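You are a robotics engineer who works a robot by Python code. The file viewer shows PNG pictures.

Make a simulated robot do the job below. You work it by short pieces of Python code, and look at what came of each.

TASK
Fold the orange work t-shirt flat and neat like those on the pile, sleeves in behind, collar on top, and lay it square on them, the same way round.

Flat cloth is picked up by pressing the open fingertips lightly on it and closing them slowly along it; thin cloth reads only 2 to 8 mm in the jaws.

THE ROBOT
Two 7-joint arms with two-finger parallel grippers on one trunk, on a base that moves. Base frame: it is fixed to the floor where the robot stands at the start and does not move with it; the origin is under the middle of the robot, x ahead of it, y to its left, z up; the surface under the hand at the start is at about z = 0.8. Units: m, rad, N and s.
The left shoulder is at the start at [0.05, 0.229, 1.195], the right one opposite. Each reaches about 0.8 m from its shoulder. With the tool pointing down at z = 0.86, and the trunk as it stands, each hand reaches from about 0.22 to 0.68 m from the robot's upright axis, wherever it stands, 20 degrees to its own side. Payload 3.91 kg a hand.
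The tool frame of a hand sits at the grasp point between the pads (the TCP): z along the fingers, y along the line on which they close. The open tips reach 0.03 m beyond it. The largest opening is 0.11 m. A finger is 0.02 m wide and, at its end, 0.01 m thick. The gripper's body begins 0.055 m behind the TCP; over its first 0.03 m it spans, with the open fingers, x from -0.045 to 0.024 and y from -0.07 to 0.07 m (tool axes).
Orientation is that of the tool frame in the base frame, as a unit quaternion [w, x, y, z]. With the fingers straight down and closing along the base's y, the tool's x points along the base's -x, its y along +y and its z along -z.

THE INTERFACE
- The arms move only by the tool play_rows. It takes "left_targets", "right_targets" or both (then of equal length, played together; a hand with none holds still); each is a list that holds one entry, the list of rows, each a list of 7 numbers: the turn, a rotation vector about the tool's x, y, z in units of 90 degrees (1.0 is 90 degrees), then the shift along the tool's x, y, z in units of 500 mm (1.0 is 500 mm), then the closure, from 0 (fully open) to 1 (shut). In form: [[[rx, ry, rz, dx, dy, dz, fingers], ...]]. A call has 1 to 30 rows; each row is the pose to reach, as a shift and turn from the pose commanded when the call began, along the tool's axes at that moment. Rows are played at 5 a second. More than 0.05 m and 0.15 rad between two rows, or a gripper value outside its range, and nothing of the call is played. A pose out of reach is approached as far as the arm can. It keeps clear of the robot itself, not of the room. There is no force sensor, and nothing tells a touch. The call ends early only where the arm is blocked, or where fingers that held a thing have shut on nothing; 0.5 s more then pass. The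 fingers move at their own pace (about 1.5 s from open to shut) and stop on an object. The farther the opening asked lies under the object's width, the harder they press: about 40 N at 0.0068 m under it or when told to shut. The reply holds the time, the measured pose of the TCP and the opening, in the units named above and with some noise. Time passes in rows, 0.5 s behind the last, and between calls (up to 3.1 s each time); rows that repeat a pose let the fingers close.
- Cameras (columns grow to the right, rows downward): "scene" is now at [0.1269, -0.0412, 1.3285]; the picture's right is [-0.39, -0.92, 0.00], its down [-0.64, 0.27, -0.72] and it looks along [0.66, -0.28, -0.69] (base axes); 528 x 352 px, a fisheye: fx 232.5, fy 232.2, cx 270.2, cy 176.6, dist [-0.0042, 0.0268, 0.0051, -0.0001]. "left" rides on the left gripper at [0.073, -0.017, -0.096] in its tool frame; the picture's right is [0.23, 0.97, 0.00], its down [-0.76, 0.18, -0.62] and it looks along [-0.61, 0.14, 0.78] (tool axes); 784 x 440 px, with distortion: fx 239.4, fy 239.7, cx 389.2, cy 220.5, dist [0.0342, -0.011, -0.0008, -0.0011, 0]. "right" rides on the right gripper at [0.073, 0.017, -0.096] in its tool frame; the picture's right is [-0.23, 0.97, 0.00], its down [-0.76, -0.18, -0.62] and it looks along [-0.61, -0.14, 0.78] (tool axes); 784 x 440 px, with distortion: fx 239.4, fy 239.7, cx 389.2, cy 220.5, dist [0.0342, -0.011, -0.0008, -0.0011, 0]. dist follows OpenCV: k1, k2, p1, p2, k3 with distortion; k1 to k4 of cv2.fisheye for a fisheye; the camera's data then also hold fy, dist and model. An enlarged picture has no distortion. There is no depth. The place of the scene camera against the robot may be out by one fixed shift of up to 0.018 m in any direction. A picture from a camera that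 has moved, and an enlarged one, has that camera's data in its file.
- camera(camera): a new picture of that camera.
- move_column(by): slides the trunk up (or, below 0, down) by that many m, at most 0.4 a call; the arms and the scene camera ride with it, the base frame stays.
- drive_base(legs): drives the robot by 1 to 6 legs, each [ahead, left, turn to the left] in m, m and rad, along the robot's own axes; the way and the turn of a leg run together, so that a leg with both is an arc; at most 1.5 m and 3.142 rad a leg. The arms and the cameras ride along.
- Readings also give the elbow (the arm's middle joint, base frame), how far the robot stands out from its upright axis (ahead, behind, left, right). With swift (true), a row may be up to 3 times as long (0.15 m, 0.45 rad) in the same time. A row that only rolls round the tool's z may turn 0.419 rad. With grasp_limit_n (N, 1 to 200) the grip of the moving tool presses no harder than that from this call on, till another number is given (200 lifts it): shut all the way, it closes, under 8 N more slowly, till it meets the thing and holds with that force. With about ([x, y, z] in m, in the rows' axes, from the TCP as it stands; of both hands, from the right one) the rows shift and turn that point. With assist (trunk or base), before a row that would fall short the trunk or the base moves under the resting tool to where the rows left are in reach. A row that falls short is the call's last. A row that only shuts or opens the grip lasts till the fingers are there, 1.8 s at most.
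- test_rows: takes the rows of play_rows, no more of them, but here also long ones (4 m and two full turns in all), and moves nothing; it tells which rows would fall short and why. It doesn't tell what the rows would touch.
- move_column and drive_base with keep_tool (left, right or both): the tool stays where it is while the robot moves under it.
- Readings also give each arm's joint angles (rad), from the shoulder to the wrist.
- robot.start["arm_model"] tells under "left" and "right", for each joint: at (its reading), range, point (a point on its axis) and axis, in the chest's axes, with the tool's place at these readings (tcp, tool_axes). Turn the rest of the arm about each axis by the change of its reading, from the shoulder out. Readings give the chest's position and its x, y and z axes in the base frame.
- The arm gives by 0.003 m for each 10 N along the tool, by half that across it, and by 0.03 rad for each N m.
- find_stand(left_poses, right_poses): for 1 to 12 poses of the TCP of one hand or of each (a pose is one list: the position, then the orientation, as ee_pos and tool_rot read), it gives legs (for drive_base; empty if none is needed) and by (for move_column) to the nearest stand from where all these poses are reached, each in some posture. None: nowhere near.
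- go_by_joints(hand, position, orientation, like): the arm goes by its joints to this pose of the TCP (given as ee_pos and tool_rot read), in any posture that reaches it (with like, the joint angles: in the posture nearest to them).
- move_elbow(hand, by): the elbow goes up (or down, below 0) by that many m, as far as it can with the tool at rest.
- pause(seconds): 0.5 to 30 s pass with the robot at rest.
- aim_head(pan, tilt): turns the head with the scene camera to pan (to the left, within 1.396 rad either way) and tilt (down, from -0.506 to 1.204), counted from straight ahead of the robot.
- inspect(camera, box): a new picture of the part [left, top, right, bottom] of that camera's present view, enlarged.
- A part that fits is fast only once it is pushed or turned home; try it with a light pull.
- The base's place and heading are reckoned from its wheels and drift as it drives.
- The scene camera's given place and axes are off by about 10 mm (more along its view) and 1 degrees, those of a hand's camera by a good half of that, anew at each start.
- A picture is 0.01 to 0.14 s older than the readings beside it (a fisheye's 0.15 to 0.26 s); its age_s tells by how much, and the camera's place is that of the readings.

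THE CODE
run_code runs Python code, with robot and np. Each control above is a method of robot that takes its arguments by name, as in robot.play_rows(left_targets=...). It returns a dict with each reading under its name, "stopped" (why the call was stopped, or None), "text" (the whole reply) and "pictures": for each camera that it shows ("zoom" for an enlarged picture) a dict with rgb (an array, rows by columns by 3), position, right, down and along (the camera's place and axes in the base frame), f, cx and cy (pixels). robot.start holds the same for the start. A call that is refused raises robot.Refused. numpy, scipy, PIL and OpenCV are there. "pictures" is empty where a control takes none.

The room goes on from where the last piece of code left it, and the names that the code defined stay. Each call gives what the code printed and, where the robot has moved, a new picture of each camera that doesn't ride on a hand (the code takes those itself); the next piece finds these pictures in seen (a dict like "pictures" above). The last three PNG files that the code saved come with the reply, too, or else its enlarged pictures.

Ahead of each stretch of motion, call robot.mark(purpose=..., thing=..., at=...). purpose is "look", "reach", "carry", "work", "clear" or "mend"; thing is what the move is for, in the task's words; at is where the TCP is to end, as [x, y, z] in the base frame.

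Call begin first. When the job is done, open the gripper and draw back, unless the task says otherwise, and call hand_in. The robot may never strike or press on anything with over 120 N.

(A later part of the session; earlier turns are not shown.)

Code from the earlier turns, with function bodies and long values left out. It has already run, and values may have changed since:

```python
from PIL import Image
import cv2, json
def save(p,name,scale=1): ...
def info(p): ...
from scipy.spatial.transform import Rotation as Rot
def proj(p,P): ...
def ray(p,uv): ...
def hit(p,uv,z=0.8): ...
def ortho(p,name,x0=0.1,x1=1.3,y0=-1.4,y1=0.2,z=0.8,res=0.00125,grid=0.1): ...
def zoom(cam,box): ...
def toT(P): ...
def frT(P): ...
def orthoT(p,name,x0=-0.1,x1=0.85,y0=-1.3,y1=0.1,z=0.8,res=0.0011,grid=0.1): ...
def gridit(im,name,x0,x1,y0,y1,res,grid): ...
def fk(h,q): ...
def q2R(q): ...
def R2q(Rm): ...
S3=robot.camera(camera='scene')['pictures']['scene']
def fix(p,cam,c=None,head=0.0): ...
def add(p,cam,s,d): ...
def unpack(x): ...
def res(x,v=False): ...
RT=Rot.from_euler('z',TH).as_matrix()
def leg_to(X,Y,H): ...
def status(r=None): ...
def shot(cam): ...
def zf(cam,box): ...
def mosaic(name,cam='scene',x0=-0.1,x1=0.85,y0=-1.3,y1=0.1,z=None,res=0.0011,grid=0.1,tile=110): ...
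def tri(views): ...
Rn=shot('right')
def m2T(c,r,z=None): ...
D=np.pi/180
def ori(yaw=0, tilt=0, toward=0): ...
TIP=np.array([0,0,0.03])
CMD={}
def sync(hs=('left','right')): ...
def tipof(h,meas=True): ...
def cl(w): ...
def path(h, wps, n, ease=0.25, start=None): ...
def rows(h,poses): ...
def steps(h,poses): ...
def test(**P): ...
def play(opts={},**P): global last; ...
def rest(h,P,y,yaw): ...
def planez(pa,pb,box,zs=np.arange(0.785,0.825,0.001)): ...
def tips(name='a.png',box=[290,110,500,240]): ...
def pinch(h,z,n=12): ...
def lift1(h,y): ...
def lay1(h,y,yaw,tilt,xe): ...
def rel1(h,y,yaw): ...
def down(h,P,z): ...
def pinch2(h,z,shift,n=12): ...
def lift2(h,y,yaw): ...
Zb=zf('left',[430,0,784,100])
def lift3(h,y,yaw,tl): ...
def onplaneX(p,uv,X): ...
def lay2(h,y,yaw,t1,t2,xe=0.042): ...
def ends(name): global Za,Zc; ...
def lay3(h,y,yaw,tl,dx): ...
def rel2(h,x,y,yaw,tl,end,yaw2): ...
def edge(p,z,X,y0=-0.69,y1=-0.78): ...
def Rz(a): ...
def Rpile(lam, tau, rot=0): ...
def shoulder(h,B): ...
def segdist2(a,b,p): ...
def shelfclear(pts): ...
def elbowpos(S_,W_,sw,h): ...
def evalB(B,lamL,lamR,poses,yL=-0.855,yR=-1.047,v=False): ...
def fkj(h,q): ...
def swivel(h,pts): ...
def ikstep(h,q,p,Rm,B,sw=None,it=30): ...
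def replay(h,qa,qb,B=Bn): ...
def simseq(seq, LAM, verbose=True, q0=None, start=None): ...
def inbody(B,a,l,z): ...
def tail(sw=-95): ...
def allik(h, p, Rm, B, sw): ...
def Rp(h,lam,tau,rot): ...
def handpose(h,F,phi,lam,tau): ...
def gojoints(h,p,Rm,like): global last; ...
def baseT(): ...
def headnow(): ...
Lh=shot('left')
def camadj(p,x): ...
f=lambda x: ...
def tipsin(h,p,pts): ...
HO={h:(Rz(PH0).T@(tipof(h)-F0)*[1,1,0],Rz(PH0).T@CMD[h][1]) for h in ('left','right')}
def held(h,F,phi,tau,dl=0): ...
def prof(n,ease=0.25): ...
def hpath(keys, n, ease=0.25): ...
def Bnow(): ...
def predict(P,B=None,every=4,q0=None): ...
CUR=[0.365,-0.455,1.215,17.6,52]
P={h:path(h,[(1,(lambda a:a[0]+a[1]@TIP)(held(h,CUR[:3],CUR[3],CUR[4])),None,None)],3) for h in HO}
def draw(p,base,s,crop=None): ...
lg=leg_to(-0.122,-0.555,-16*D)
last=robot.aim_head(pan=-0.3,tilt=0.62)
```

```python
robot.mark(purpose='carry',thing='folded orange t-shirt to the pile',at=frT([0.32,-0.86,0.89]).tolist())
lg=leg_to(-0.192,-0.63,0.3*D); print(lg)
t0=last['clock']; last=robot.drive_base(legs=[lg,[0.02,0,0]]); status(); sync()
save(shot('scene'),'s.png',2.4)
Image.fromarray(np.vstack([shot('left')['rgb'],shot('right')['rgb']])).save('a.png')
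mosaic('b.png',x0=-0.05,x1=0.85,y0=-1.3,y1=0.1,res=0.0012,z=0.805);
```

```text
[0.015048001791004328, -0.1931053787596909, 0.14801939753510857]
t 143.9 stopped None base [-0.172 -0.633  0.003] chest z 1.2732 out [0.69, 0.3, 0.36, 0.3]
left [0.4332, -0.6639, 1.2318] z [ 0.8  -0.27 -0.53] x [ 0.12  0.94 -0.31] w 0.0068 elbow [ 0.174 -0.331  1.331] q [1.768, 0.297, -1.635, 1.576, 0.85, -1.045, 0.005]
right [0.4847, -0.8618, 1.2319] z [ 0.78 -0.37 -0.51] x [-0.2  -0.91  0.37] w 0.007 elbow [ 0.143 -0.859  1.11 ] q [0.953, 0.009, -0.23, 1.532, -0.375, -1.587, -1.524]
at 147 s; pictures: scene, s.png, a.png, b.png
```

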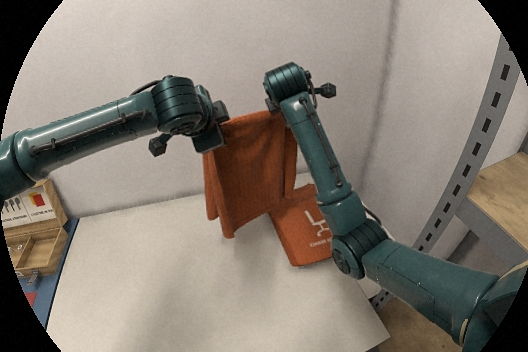

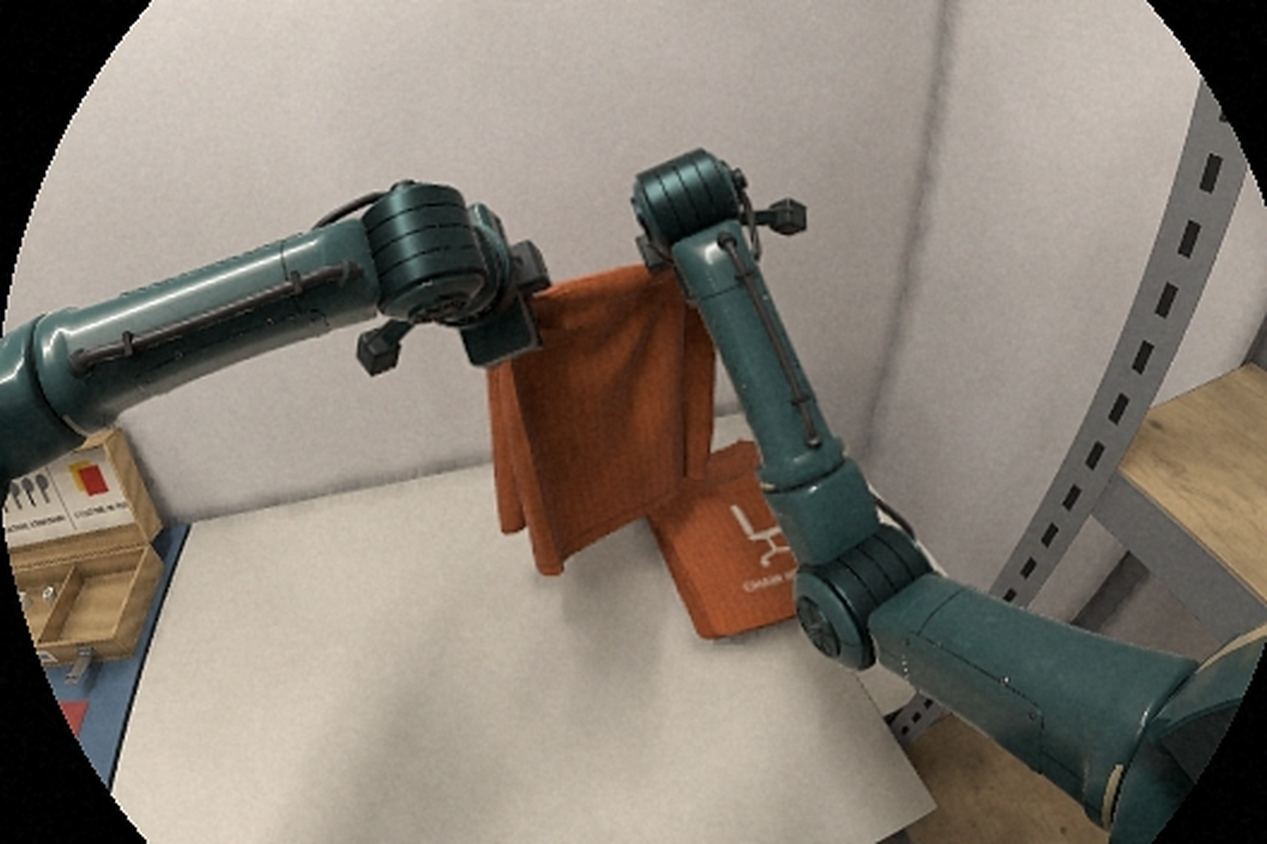

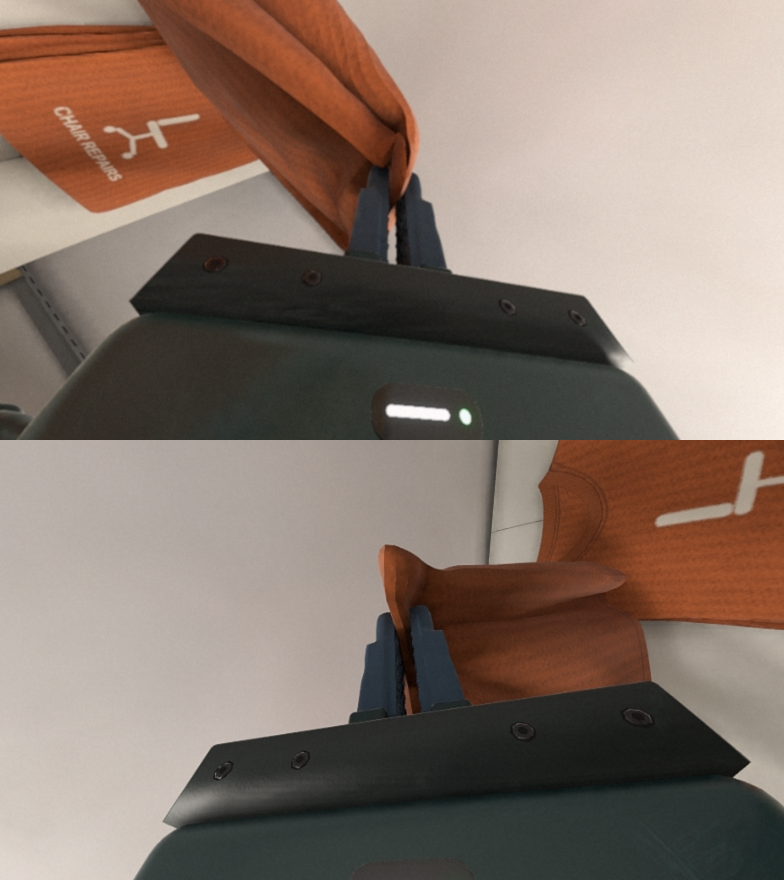

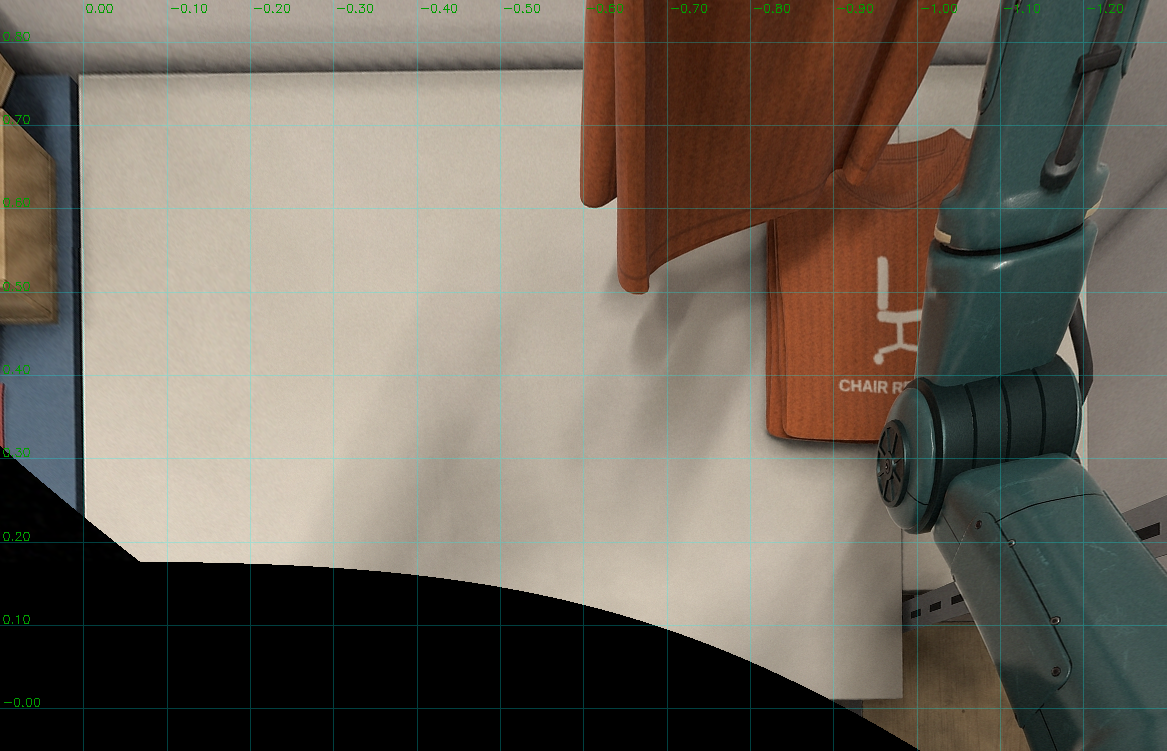

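```python
t0=last['clock']; last=robot.drive_base(legs=[[0.06,0,0]]); status(); sync()
```

```text
t 149.4 stopped stopped in leg 1: the robot was blocked (the scanner: something stands in the base's way); the commanded pose is now the measured one base [-0.166 -0.633  0.003] chest z 1.2731 out [0.69, 0.3, 0.36, 0.3]
left [0.4398, -0.6639, 1.2315] z [ 0.8  -0.27 -0.53] x [ 0.12  0.94 -0.31] w 0.0068 elbow [ 0.18  -0.331  1.331] q [1.768, 0.297, -1.635, 1.576, 0.85, -1.045, 0.005]
right [0.4911, -0.862, 1.2315] z [ 0.78 -0.37 -0.51] x [-0.2  -0.91  0.37] w 0.007 elbow [ 0.149 -0.859  1.11 ] q [0.953, 0.01, -0.23, 1.532, -0.375, -1.587, -1.524]
at 150 s; pictures: scene
```

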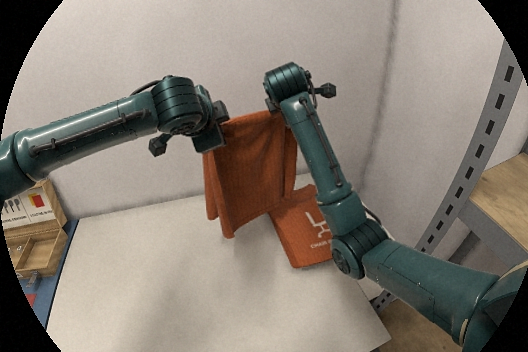

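```python
Zu=zf('scene',[330,60,528,330]); save(Zu,'a.png',2); Zul=zf('left',[0,200,200,400]); save(Zul,'b.png',1.5)
B=Bnow(); print(B)
Fn=tipof('left')-Rz(17.5)@HO['left'][0]; print(Fn,tipof('right')-Rz(17.5)@HO['right'][0])
qR=np.array(last['right_joint angles']); qR=ikstep('right',qR,*CMD['right'],B,sw=-90)[0]
P1=hpath([(0,*Fn,17.5,52),(1,0.445,-0.968,1.205,1.4,78)],8)
q1=predict(P1,q0={'left':last['left_joint angles'],'right':qR},every=2)
P2=hpath([(0,0.445,-0.968,1.205,1.4,78),(0.25,0.555,-0.968,1.205,1.4,80),(0.4,0.545,-0.968,1.12,1.4,78),(0.7,0.44,-0.968,0.99,1.4,60),(1,0.335,-0.968,0.87,1.4,35)],16,ease=0.01)
predict(P2,q0=q1,every=2);
```

```text
[np.float64(-0.16559311676037478), np.float64(-0.6327692163116319), np.float64(0.18349342942219724), 1.2731]
[ 0.495 -0.779  1.215] [ 0.494 -0.778  1.216]
l 1 [ 1.75  0.23 -1.66  1.56  0.74 -1.03  0.05] err 0.000 lim 0.63 sw 8 E [ 0.185 -0.353  1.327] reach 0.461 
l 3 [ 1.72  0.09 -1.7   1.5   0.54 -0.99  0.1 ] err 0.000 lim 0.50 sw 10 E [ 0.191 -0.393  1.317] reach 0.474 
l 5 [ 1.68 -0.04 -1.74  1.39  0.34 -0.93  0.14] err 0.000 lim 0.36 sw 11 E [ 0.191 -0.436  1.303] reach 0.494 
l 7 [ 1.64 -0.13 -1.76  1.3   0.22 -0.89  0.17] err 0.000 lim 0.27 sw 11 E [ 0.188 -0.462  1.292] reach 0.510 
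r 1 [ 0.86 -0.08 -0.05  1.64 -0.5  -1.48 -1.63] err 0.000 lim 0.33 sw -90 E [ 0.132 -0.836  1.087] reach 0.446 clear 0.118
r 3 [ 0.74 -0.01  0.03  1.79 -0.48 -1.38 -1.57] err 0.000 lim 0.40 sw -91 E [ 0.108 -0.86   1.057] reach 0.414 clear 0.118
r 5 [ 0.62  0.06  0.13  1.88 -0.46 -1.24 -1.5 ] err 0.000 lim 0.46 sw -91 E [ 0.082 -0.881  1.034] reach 0.393 clear 0.088
r 7 [ 0.56  0.09  0.2   1.91 -0.45 -1.14 -1.45] err 0.000 lim 0.49 sw -91 E [ 0.067 -0.891  1.023] reach 0.386 clear 0.069
l 1 [ 1.61 -0.24 -1.78  0.89  0.23 -0.59  0.12] err 0.000 lim 0.17 sw 11 E [ 0.181 -0.494  1.279] reach 0.568 
l 3 [ 1.58 -0.34 -1.8   0.61  0.29 -0.42  0.05] err 0.000 lim 0.06 sw 12 E [ 0.17  -0.524  1.271] reach 0.594 
l 5 [ 1.44 -0.35 -1.8   0.58  0.06 -0.41  0.21] err 0.000 lim 0.05 sw 7 E [ 0.166 -0.527  1.232] reach 0.596 
l 7 [ 1.35 -0.31 -1.81  0.68  0.01 -0.48  0.26] err 0.000 lim 0.09 sw 4 E [ 0.165 -0.516  1.205] reach 0.588 
l 9 [ 1.31 -0.23 -1.82  0.92  0.12 -0.62  0.23] err 0.000 lim 0.17 sw 3 E [ 0.17  -0.492  1.191] reach 0.564 
l 11 [ 1.25 -0.2  -1.84  1.04  0.22 -0.68  0.22] err 0.000 lim 0.20 sw 0 E [ 0.167 -0.482  1.174] reach 0.549 
l 13 [ 1.19 -0.19 -1.85  1.09  0.35 -0.69  0.2 ] err 0.000 lim 0.21 sw -1 E [ 0.161 -0.479  1.156] reach 0.543 
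l 15 [ 1.14 -0.19 -1.87  1.08  0.53 -0.66  0.15] err 0.000 lim 0.21 sw -2 E [ 0.154 -0.48   1.141] reach 0.544 
r 1 [ 0.73  0.08  0.17  1.56 -0.55 -0.96 -1.33] err 0.000 lim 0.48 sw -93 E [ 0.107 -0.889  1.057] reach 0.461 clear 0.083
r 3 [ 0.82  0.08  0.16  1.4  -0.6  -0.89 -1.26] err 0.000 lim 0.48 sw -93 E [ 0.124 -0.889  1.077] reach 0.493 clear 0.087
r 5 [ 0.69  0.07  0.18  1.38 -0.65 -0.79 -1.18] err 0.000 lim 0.47 sw -93 E [ 0.098 -0.885  1.048] reach 0.495 clear 0.085
r 7 [ 0.56  0.06  0.19  1.44 -0.64 -0.79 -1.19] err 0.000 lim 0.46 sw -92 E [ 0.066 -0.884  1.021] reach 0.486 clear 0.081
r 9 [ 0.4   0.06  0.19  1.59 -0.57 -0.9  -1.29] err 0.000 lim 0.47 sw -90 E [ 0.023 -0.885  0.996] reach 0.457 clear 0.072
r 11 [ 0.27  0.07  0.19  1.67 -0.53 -0.99 -1.37] err 0.000 lim 0.47 sw -89 E [-0.015 -0.885  0.98 ] reach 0.439 clear 0.064
r 13 [ 0.17  0.07  0.19  1.7  -0.51 -1.08 -1.44] err 0.000 lim 0.47 sw -87 E [-0.044 -0.886  0.972] reach 0.432 clear 0.060
r 15 [ 0.1   0.07  0.18  1.7  -0.51 -1.18 -1.51] err 0.000 lim 0.47 sw -86 E [-0.065 -0.886  0.968] reach 0.433 clear 0.057
at 150 s; pictures: a.png, b.png
```

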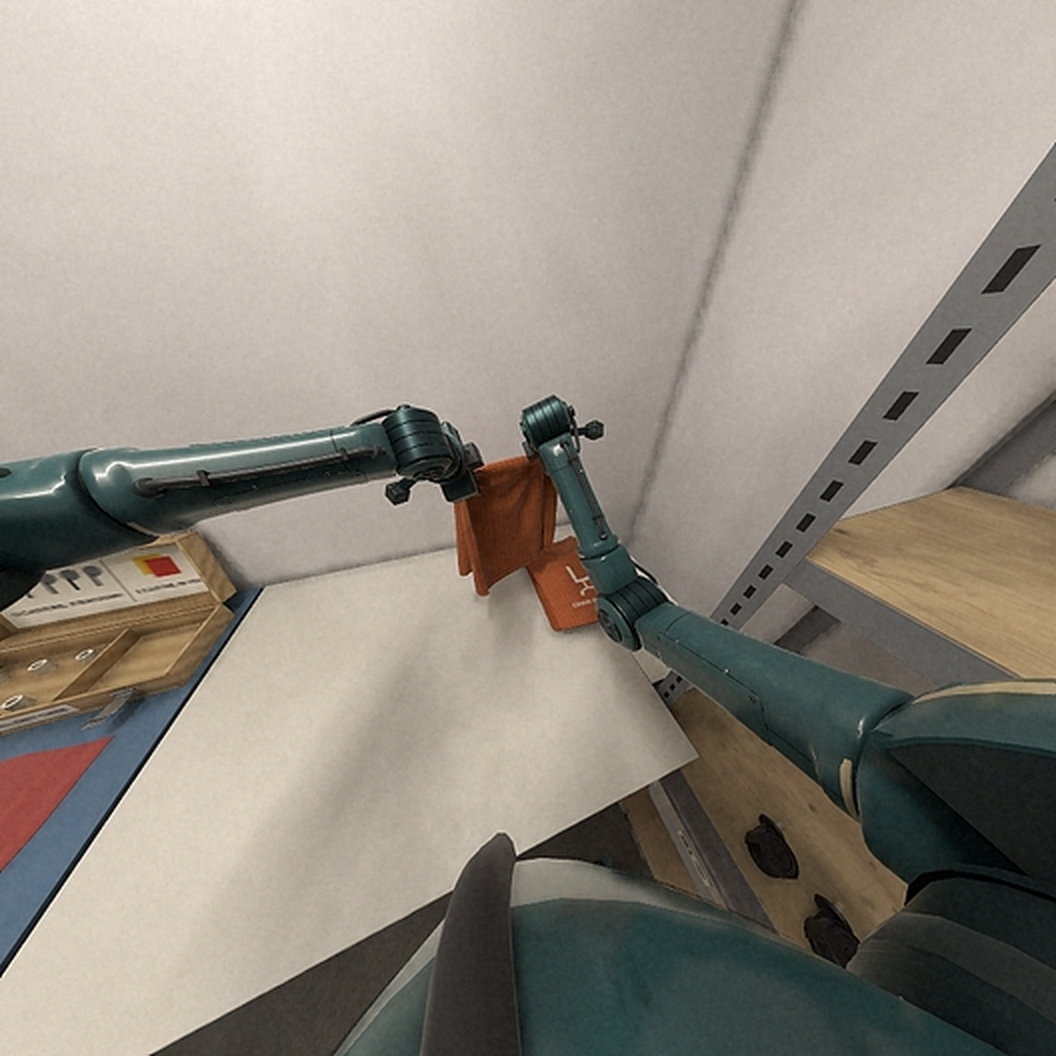

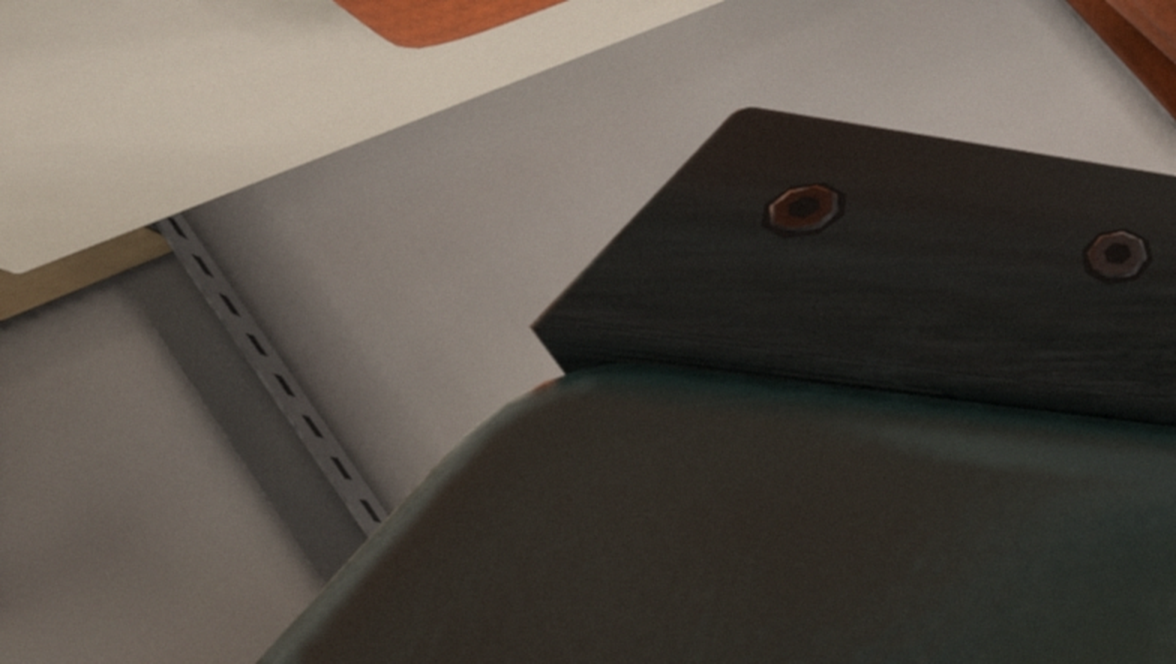

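```python
S3f=fix(S3,'scene')
print(tri([(S3f,np.array([948,357])/2.5),(Zu,np.array([805,558])/2)]), tri([(S3f,np.array([1003,343])/2.5),(Zu,np.array([958,486])/2)]))
for p,pts in ((S3f,np.array([[960,360],[1300,443]])/2.5),(Zu,np.array([[805,558],[1055,680]])/2)):
    d=ray(p,pts)@RT; o=toT(p['position']); print(o,d[:,2]/d[:,1],[ (o[2]+(y-o[1])*d[:,2]/d[:,1]).round(3) for y in (-0.98,-1.0,-1.02)])
print('foot',toT(hit(Rn,[[0,0]],0)))
Sn=shot('scene'); Ze=zf('scene',[300,170,420,300]); im=Ze['rgb'].copy()
pts=fkj('right',last['right_joint angles'])[2]@Rz(B[2]).T+[B[0],B[1],B[3]]
for i,c in ((3,(255,0,0)),):
    for dy in (-0.08,-0.06,-0.04,0,0.04,0.06): 
        uv=proj(Ze,frT(pts[i]+[0,dy,0])); cv2.circle(im,tuple(int(v) for v in uv),3,c if dy else (255,255,0),-1)
m=(pts[3]+pts[5])/2
for dy in (-0.06,-0.04,0,0.04,0.06):
    uv=proj(Ze,frT(m+[0,dy,0])); cv2.circle(im,tuple(int(v) for v in uv),3,(0,255,0),-1)
Image.fromarray(im).resize((1056,1056),Image.LANCZOS).save('a.png')
```

```text
(array([ 0.083, -0.981,  1.243]), [1.2, 3.6]) (array([ 0.13 , -1.422,  1.234]), [0.4, 1.3])
[-0.31  -0.093  1.383] [0.157 0.169] [array([1.244, 1.233]), array([1.241, 1.23 ]), array([1.238, 1.226])]
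[-0.006 -0.645  1.422] [0.538 0.508] [array([1.241, 1.251]), array([1.23 , 1.241]), array([1.22 , 1.231])]
foot [[-0.428 -2.15   0.   ]]
at 150 s; pictures: a.png
```

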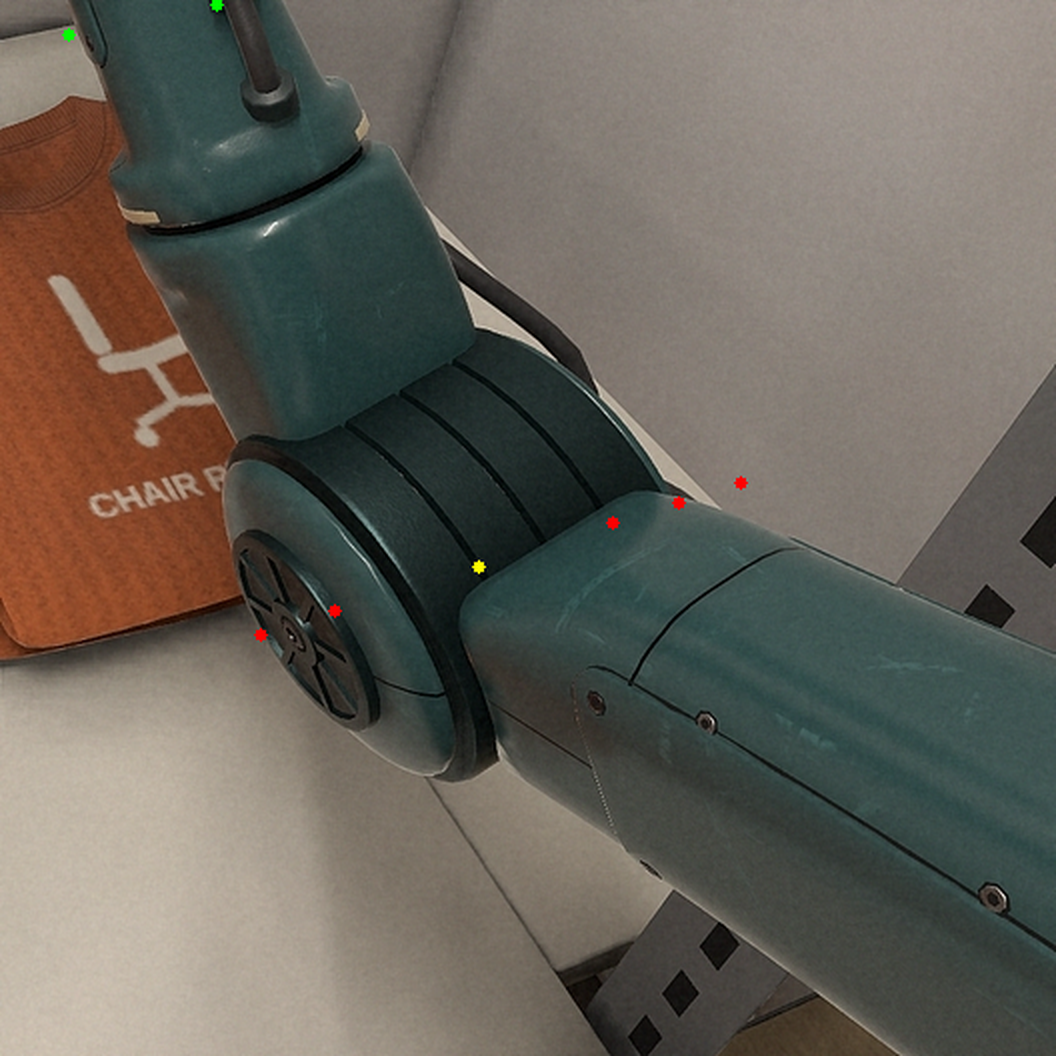

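```python
import time
last=robot.move_elbow(hand='right',by=-0.03); sync(); print(swivel('right',fkj('right',last['right_joint angles'])[2]),toT(last['right_elbow']))
Fn=(tipof('left')-Rz(17.5)@HO['left'][0]+tipof('right')-Rz(17.5)@HO['right'][0])/2
KA=[(0,*Fn,17.5,52,0,0),(1,0.46,-0.966,1.21,1.4,76,0,8)]
P1=hpath(KA,8)
predict(P1,every=4)
t=robot.test_rows(left_targets=[rows('left',P1['left'])],right_targets=[rows('right',P1['right'])]); print(t['text'],steps('left',P1['left']),steps('right',P1['right']))
sw_now=swivel('right',fkj('right',last['right_joint angles'])[2])
if 'every row' in t['text'] and sw_now<-85:
    play(**P1); T0=last['clock']; seqs=[]; w0=time.time()
    for i in range(14):
        r=robot.camera(camera='right'); seqs.append((time.time()-w0,r.get('clock'),r['pictures']['right'],r['text'][:80]))
    print(T0,[(round(s[0],2),s[1],s[2].get('age_s')) for s in seqs],seqs[0][3],r.keys())
    Image.fromarray(np.vstack([np.hstack([s[2]['rgb'][60:260,380:700] for s in seqs[j*4:j*4+4]]) for j in range(3)])).save('a.png')
    status()
```

```text
-78.88632816772387 [ 0.149 -0.859  1.11 ]
l 3 [ 1.73  0.09 -1.69  1.47  0.58 -0.96  0.07] err 0.000 lim 0.50 sw 10 E [ 0.191 -0.393  1.319] reach 0.480 
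l 7 [ 1.65 -0.13 -1.74  1.24  0.3  -0.83  0.12] err 0.000 lim 0.27 sw 10 E [ 0.188 -0.463  1.295] reach 0.520 
r 3 [ 0.78  0.14 -0.14  1.72 -0.47 -1.46 -1.38] err 0.000 lim 0.54 sw -78 E [ 0.116 -0.901  1.069] reach 0.429 clear 0.079
r 7 [ 0.64  0.24 -0.03  1.78 -0.59 -1.29 -1.17] err 0.000 lim 0.64 sw -78 E [ 0.082 -0.933  1.044] reach 0.416 clear 0.047
every row is in reach (np.float64(0.028), 0.08) (np.float64(0.031), 0.094)
at 150 s; pictures: scene
```

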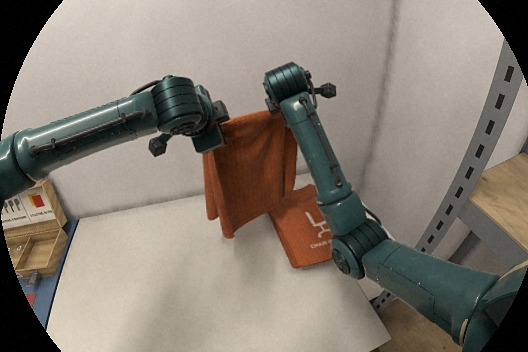

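```python
print(last['text'][-400:],last['stopped'])
B=Bnow(); qa=np.array(last['right_joint angles'])
for sw in (-100,-108,-115):
    qb=ikstep('right',qa,*CMD['right'],B,sw=sw,it=60)[0]
    Pa,Ra=fk('right',qa)[:2]; Pm,Rm_=fk('right',(qa+qb)/2)[:2]
    print(sw,qb,'mid deviation',(Pm+Rm_@TIP)-(Pa+Ra@TIP),Rot.from_matrix(Ra.T@Rm_).magnitude()/D)
    q1=predict({'right':P1['right']},q0={'right':qb},every=8)
    P2=hpath([(0,0.46,-0.966,1.21,1.4,76,0,8),(0.25,0.555,-0.966,1.205,1.4,80,0,8),(0.4,0.545,-0.966,1.12,1.4,78,0,8),(0.7,0.44,-0.966,0.99,1.4,55,0,8),(1,0.335,-0.966,0.87,1.4,30,0,8)],16,ease=0.01)
    predict({'right':P2['right']},q0=q1,every=4)
```

```text
587, -1.524]
right_elbow: [0.4138, -0.929, 1.1099]
right hand out of reach, approached as far as the arm can: row 1
trunk travel left (down, up): [-0.493, 0.01]
robot x, y, heading: [0.1559, -0.6458, -0.217]
stands out: [0.69, 0.3, 0.36, 0.3]
chest position: [0.156, -0.6401, 1.2731]
chest axes: [[0.9768, -0.2143, -0.0002], [0.2143, 0.9768, 0.0], [0.0001, -0.0001, 1.0]]
head pan, tilt: [-0.3, 0.62] None
-100 [ 0.928 -0.236  0.034  1.533 -0.624 -1.462 -1.748] mid deviation [0.002 0.001 0.006] 0.9893735948273048
r 7 [ 0.67 -0.05  0.22  1.78 -0.74 -1.1  -1.43] err 0.000 lim 0.35 sw -100 E [ 0.093 -0.848  1.042] reach 0.416 clear 0.112
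r 3 [ 0.87 -0.02  0.21  1.31 -0.9  -0.88 -1.13] err 0.000 lim 0.38 sw -100 E [ 0.135 -0.858  1.088] reach 0.509 clear 0.118
r 7 [ 0.62 -0.04  0.22  1.35 -0.94 -0.81 -1.06] err 0.000 lim 0.37 sw -99 E [ 0.081 -0.854  1.032] reach 0.501 clear 0.112
r 11 [ 0.35 -0.07  0.24  1.59 -0.8  -1.03 -1.39] err 0.000 lim 0.34 sw -99 E [ 0.011 -0.845  0.989] reach 0.457 clear 0.102
r 15 [ 0.18 -0.08  0.24  1.6  -0.8  -1.17 -1.54] err 0.000 lim 0.32 sw -98 E [-0.04  -0.842  0.972] reach 0.453 clear 0.093
-108 [ 0.936 -0.333  0.14   1.533 -0.714 -1.4   -1.827] mid deviation [0.003 0.001 0.012] 1.8550723831855314
r 7 [ 0.7  -0.16  0.31  1.78 -0.78 -1.02 -1.52] err 0.000 lim 0.24 sw -108 E [ 0.097 -0.818  1.05 ] reach 0.416 clear 0.118
r 3 [ 0.89 -0.1   0.33  1.31 -0.97 -0.81 -1.2 ] err 0.000 lim 0.30 sw -108 E [ 0.138 -0.835  1.094] reach 0.509 clear 0.118
r 7 [ 0.65 -0.12  0.35  1.35 -1.   -0.74 -1.13] err 0.000 lim 0.28 sw -108 E [ 0.086 -0.829  1.038] reach 0.501 clear 0.118
r 11 [ 0.39 -0.17  0.35  1.59 -0.86 -0.95 -1.48] err 0.000 lim 0.23 sw -108 E [ 0.018 -0.815  0.996] reach 0.457 clear 0.116
r 15 [ 0.22 -0.19  0.37  1.6  -0.87 -1.08 -1.64] err 0.000 lim 0.21 sw -108 E [-0.031 -0.809  0.979] reach 0.453 clear 0.103
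-115 [ 0.954 -0.401  0.237  1.533 -0.789 -1.341 -1.892] mid deviation [ 0.004 -0.003  0.019] 2.775562131575373
r 7 [ 0.73 -0.24  0.4   1.78 -0.81 -0.96 -1.6 ] err 0.000 lim 0.16 sw -115 E [ 0.101 -0.794  1.06 ] reach 0.416 clear 0.118
r 3 [ 0.92 -0.17  0.42  1.31 -1.02 -0.75 -1.25] err 0.000 lim 0.23 sw -114 E [ 0.14  -0.817  1.101] reach 0.509 clear 0.118
r 7 [ 0.68 -0.19  0.45  1.35 -1.05 -0.67 -1.19] err 0.000 lim 0.21 sw -115 E [ 0.09  -0.809  1.046] reach 0.501 clear 0.118
r 11 [ 0.42 -0.26  0.45  1.59 -0.91 -0.88 -1.55] err 0.000 lim 0.14 sw -115 E [ 0.026 -0.791  1.005] reach 0.457 clear 0.118
r 15 [ 0.26 -0.28  0.48  1.6  -0.93 -1.   -1.71] err 0.000 lim 0.12 sw -115 E [-0.021 -0.784  0.987] reach 0.453 clear 0.110
at 150 s; pictures: none, as the robot has not moved
```

```python
qb=ikstep('right',qa,*CMD['right'],B,sw=-102,it=60)[0]
try: gojoints('right',CMD['right'][0].copy(),CMD['right'][1].copy(),qb)
except robot.Refused as e: print('refused',e)
status(); print(swivel('right',fkj('right',last['right_joint angles'])[2]))
```

```text
None
t 151.2 stopped None base [-0.166 -0.633  0.003] chest z 1.2733 out [0.69, 0.3, 0.36, 0.3]
left [0.4397, -0.664, 1.2316] z [ 0.8  -0.27 -0.53] x [ 0.12  0.94 -0.31] w 0.0068 elbow [ 0.18  -0.331  1.331] q [1.768, 0.297, -1.635, 1.576, 0.85, -1.045, 0.005]
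right [0.491, -0.8624, 1.2307] z [ 0.78 -0.37 -0.51] x [-0.2  -0.91  0.37] w 0.007 elbow [ 0.137 -0.786  1.108] q [0.927, -0.244, 0.045, 1.534, -0.628, -1.456, -1.759]
-100.49394075942183
at 151 s; pictures: scene
```

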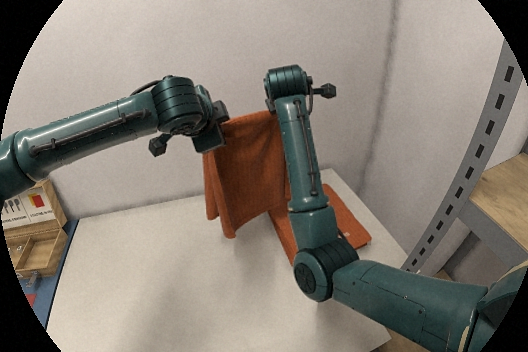

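```python
Pa=hpath([(0,*Fn,17.5,52,0,0),(1,0.50,-0.89,1.212,7,66,0,5)],5)
play(**Pa); sw_now=swivel('right',fkj('right',last['right_joint angles'])[2]); print('swivel',sw_now)
Pb=hpath([(0,0.50,-0.89,1.212,7,66,0,5),(1,0.462,-0.966,1.21,1.4,76,0,8)],3,ease=0.01)
t=robot.test_rows(left_targets=[rows('left',Pb['left'])],right_targets=[rows('right',Pb['right'])]); print(t['text'],steps('left',Pb['left']),steps('right',Pb['right']))
def series(n,cam='right'):
    out=[]; w0=time.time()
    for i in range(n):
        r=robot.camera(camera=cam); out.append((time.time()-w0,r.get('clock'),r['pictures'][cam],r['text'][:80]))
    return out
if 'every row' in t['text'] and sw_now<-95:
    Tb=last['clock']; play(**Pb); T0=last['clock']; seqs=series(16)
    print(Tb,T0,[(round(s[0],2),s[1],s[2].get('age_s')) for s in seqs],seqs[0][3])
    Image.fromarray(np.vstack([np.hstack([s[2]['rgb'][60:260,380:700] for s in seqs[j*4:j*4+4]]) for j in range(4)])).save('a.png')
    print('swivel',swivel('right',fkj('right',last['right_joint angles'])[2]))
```

```text
left tip [0.4889, -0.7793, 1.2111] err [0.0001, -0.0001, -0.0009] w 0.0066 elbow [ 0.192 -0.413  1.306] q [1.686, 0.033, -1.676, 1.307, 0.562, -0.848, -0.021]
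right tip [0.5028, -0.9873, 1.2124] err [-0.0001, 0.0005, 0.0004] w 0.007 elbow [ 0.122 -0.841  1.074] q [0.808, -0.068, 0.075, 1.611, -0.681, -1.264, -1.489]
swivel -95.79987046129087
every row is in reach (np.float64(0.026), 0.067) (np.float64(0.029), 0.077)
left tip [0.4613, -0.8551, 1.2105] err [-0.0003, -0.0005, 0.0005] w 0.0066 elbow [ 0.188 -0.464  1.29 ] q [1.634, -0.133, -1.71, 1.227, 0.288, -0.827, 0.089]
right tip [0.4555, -1.0631, 1.2101] err [0.0001, 0.0006, 0.0001] w 0.007 elbow [ 0.091 -0.866  1.041] q [0.663, 0.009, 0.161, 1.765, -0.721, -1.143, -1.363]
153.9 155.9 [(5.78, None, 0.117), (10.4, None, 0.12), (17.91, None, 0.127), (23.0, None, 0.134), (29.86, None, 0.104), (37.46, None, 0.121), (43.96, None, 0.104), (49.51, None, 0.111), (54.04, None, 0.117), (61.73, None, 0.121), (66.69, None, 0.128), (71.72, None, 0.134), (72.06, None, 0.134), (72.37, None, 0.134), (72.67, None, 0.134), (73.12, None, 0.134)] taken
swivel -95.26719214782358
at 158 s; pictures: scene, a.png
```

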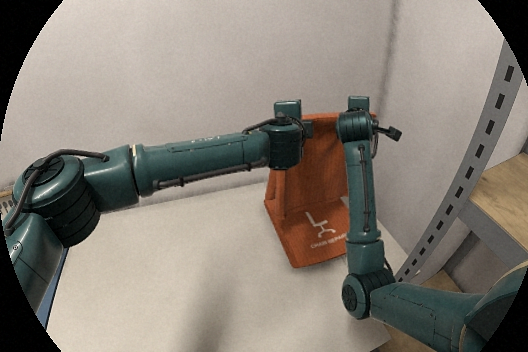

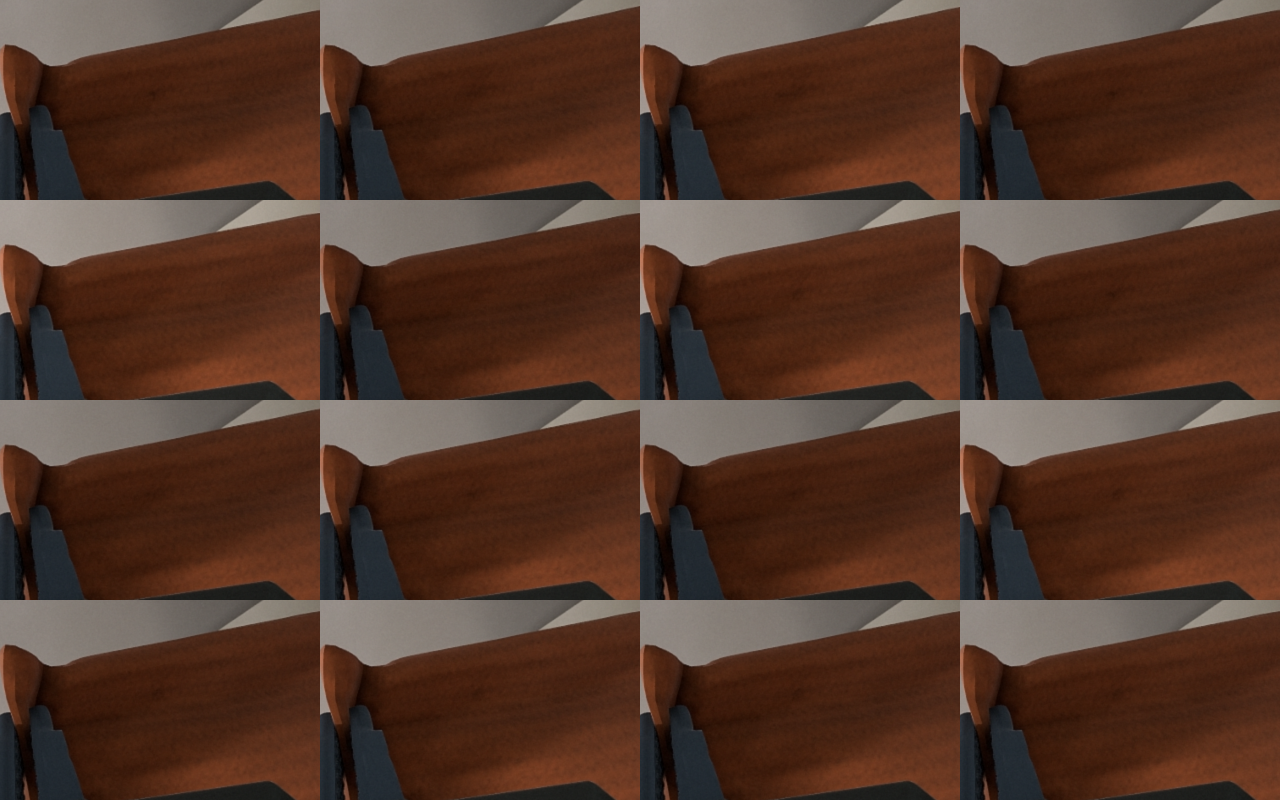

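```python
Image.fromarray(np.vstack([shot('left')['rgb'],shot('right')['rgb']])).save('a.png')
Image.fromarray(np.vstack([np.hstack([cv2.resize(s[2]['rgb'][0:300,660:784],None,fx=2,fy=2) for s in seqs[j*6:j*6+6]]) for j in range(2)])).save('b.png')
Zs=zf('scene',[245,95,385,275]); save(Zs,'c.png',2.2)
```

```text
at 158 s; pictures: a.png, b.png, c.png
```

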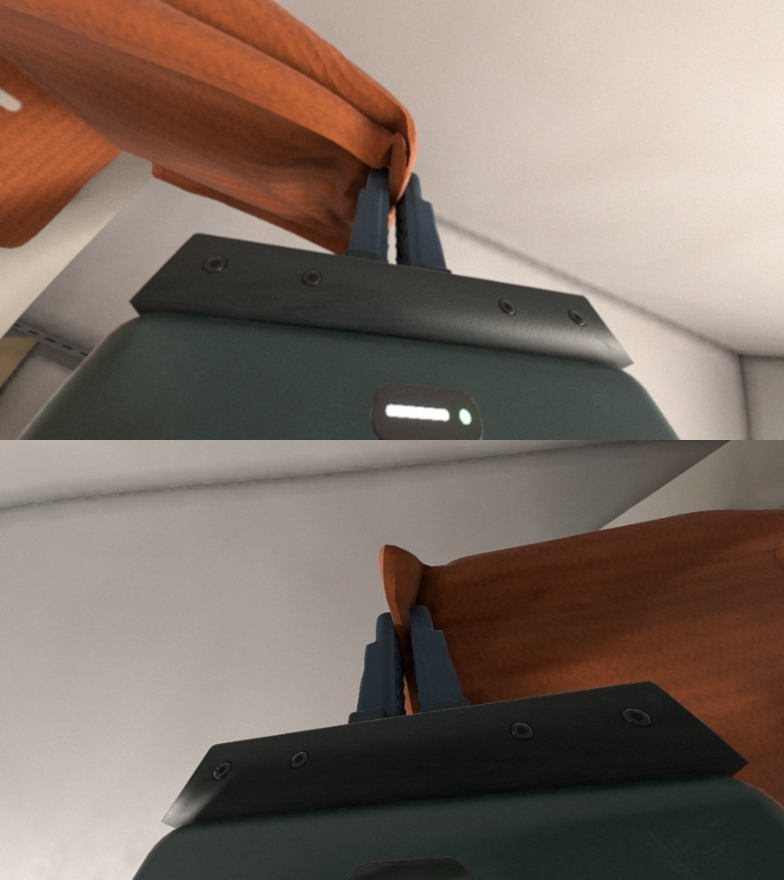

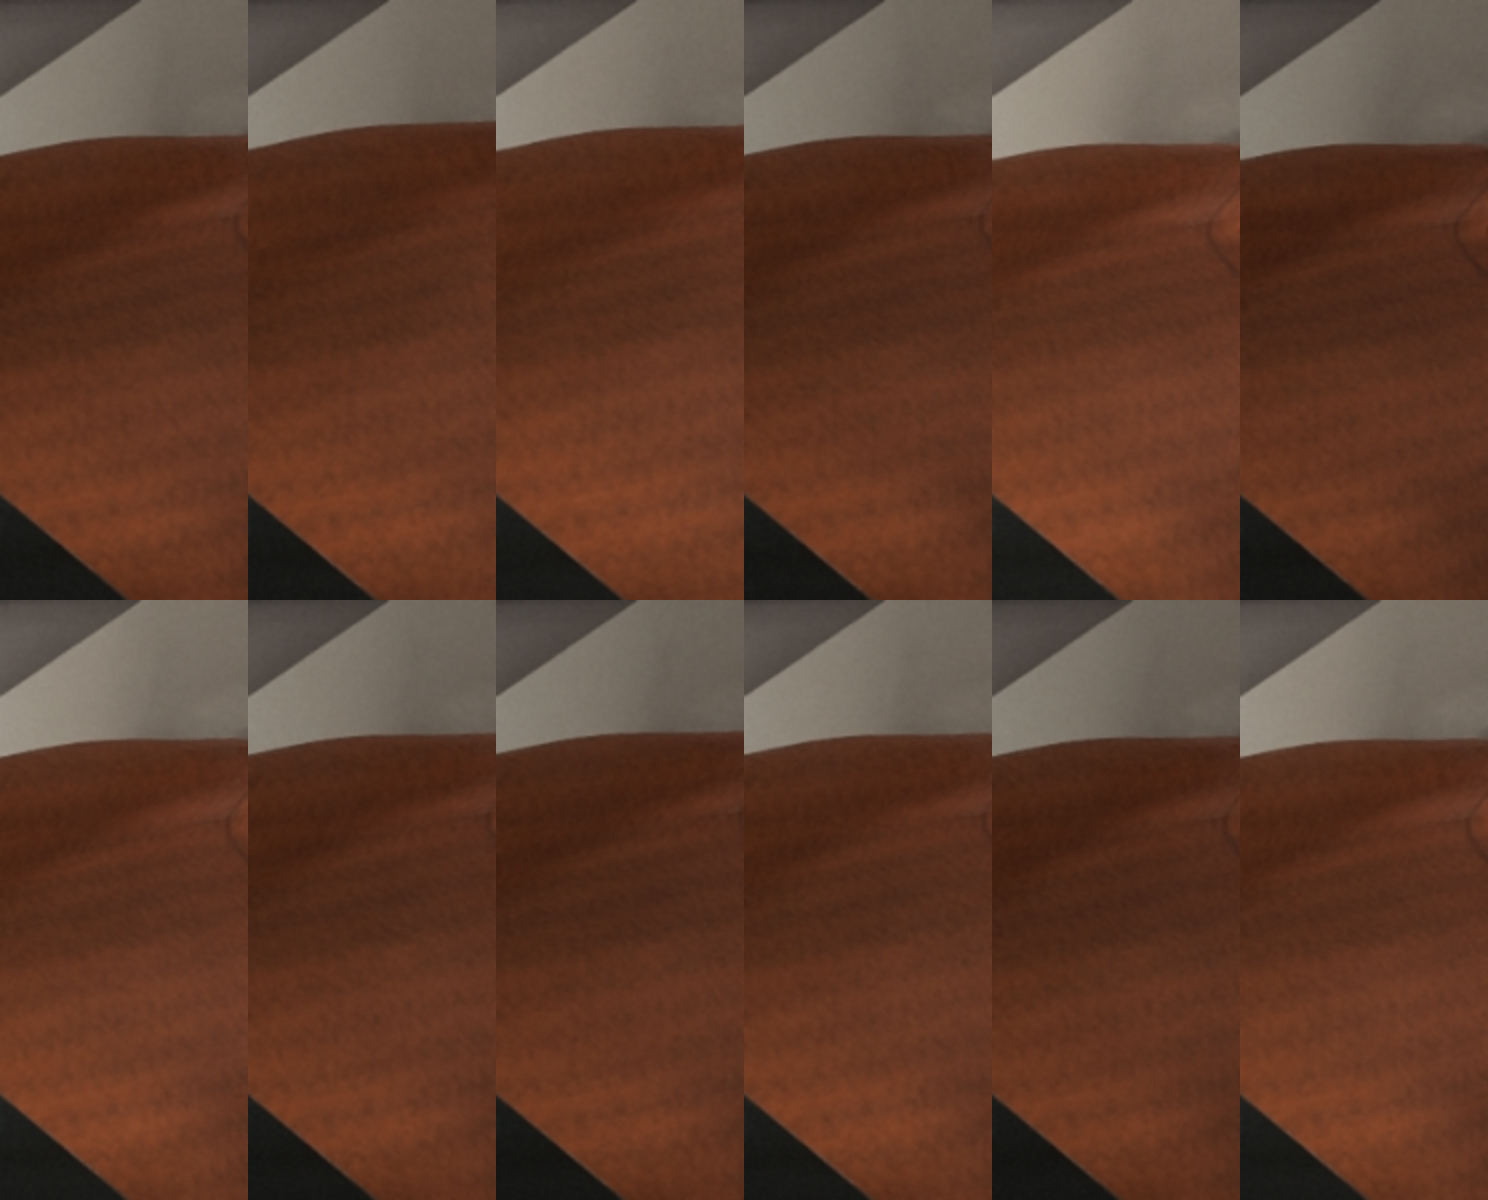

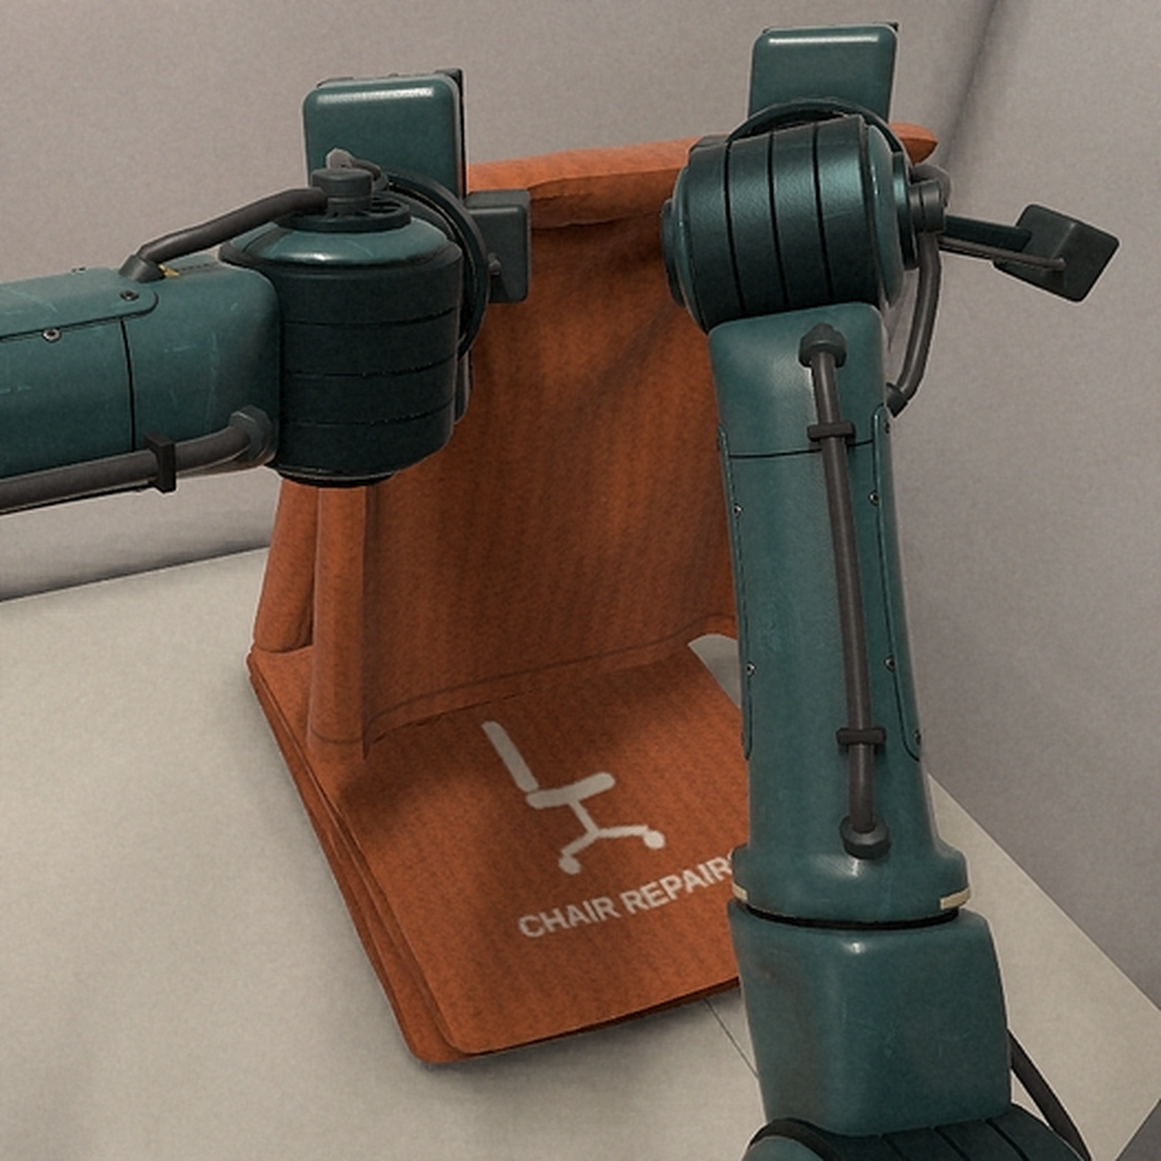

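```python
Rc=fix(seqs[-1][2],'right',head=headnow())
for p0 in ([0.47,-1.07,0.92],[0.49,-1.11,0.98]):
    u0=proj(Rc,frT(p0)); print(u0,'per cm X',proj(Rc,frT(np.array(p0)+[0.01,0,0]))-u0,'per cm Y',proj(Rc,frT(np.array(p0)+[0,0.01,0]))-u0)
ref=cv2.cvtColor(seqs[11][2]['rgb'],cv2.COLOR_RGB2GRAY).astype(np.float32)
for s in seqs[:13]:
    im=s[2]['rgb'].astype(float); sat=(im[...,0]-im[...,2])/(im[...,0]+5)
    e=[ (lambda c:np.argmax(c[40:]>0.45)+40)(cv2.GaussianBlur(sat,(0,0),1)[:,x]) for x in (560,640,720,770)]
    g=cv2.GaussianBlur(im[108:120,740:784,0].mean(0)[None],(0,0),1)[0]; 
    print(e,'seam',740+int(np.argmin((g-cv2.GaussianBlur(g[None],(0,0),4)[0])[5:-1]))+5)
last=robot.pause(seconds=0.5); print(last['clock'])
```

```text
[744.868 122.412] per cm X [-17.099   5.747] per cm Y [ 3.753 11.834]
[641.157  98.188] per cm X [-12.432   6.76 ] per cm Y [ 3.065 10.868]
[np.int64(99), np.int64(83), np.int64(69), np.int64(69)] seam 778
[np.int64(97), np.int64(80), np.int64(64), np.int64(62)] seam 782
[np.int64(97), np.int64(81), np.int64(66), np.int64(64)] seam 777
[np.int64(99), np.int64(83), np.int64(69), np.int64(69)] seam 778
[np.int64(100), np.int64(85), np.int64(73), np.int64(73)] seam 768
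[np.int64(100), np.int64(85), np.int64(73), np.int64(73)] seam 768
[np.int64(99), np.int64(84), np.int64(71), np.int64(71)] seam 774
[np.int64(99), np.int64(83), np.int64(69), np.int64(68)] seam 780
[np.int64(98), np.int64(82), np.int64(68), np.int64(67)] seam 782
[np.int64(99), np.int64(83), np.int64(69), np.int64(68)] seam 780
[np.int64(99), np.int64(83), np.int64(70), np.int64(70)] seam 776
[np.int64(99), np.int64(84), np.int64(71), np.int64(71)] seam 774
[np.int64(99), np.int64(84), np.int64(71), np.int64(71)] seam 774
158.2
at 158 s; pictures: scene
```

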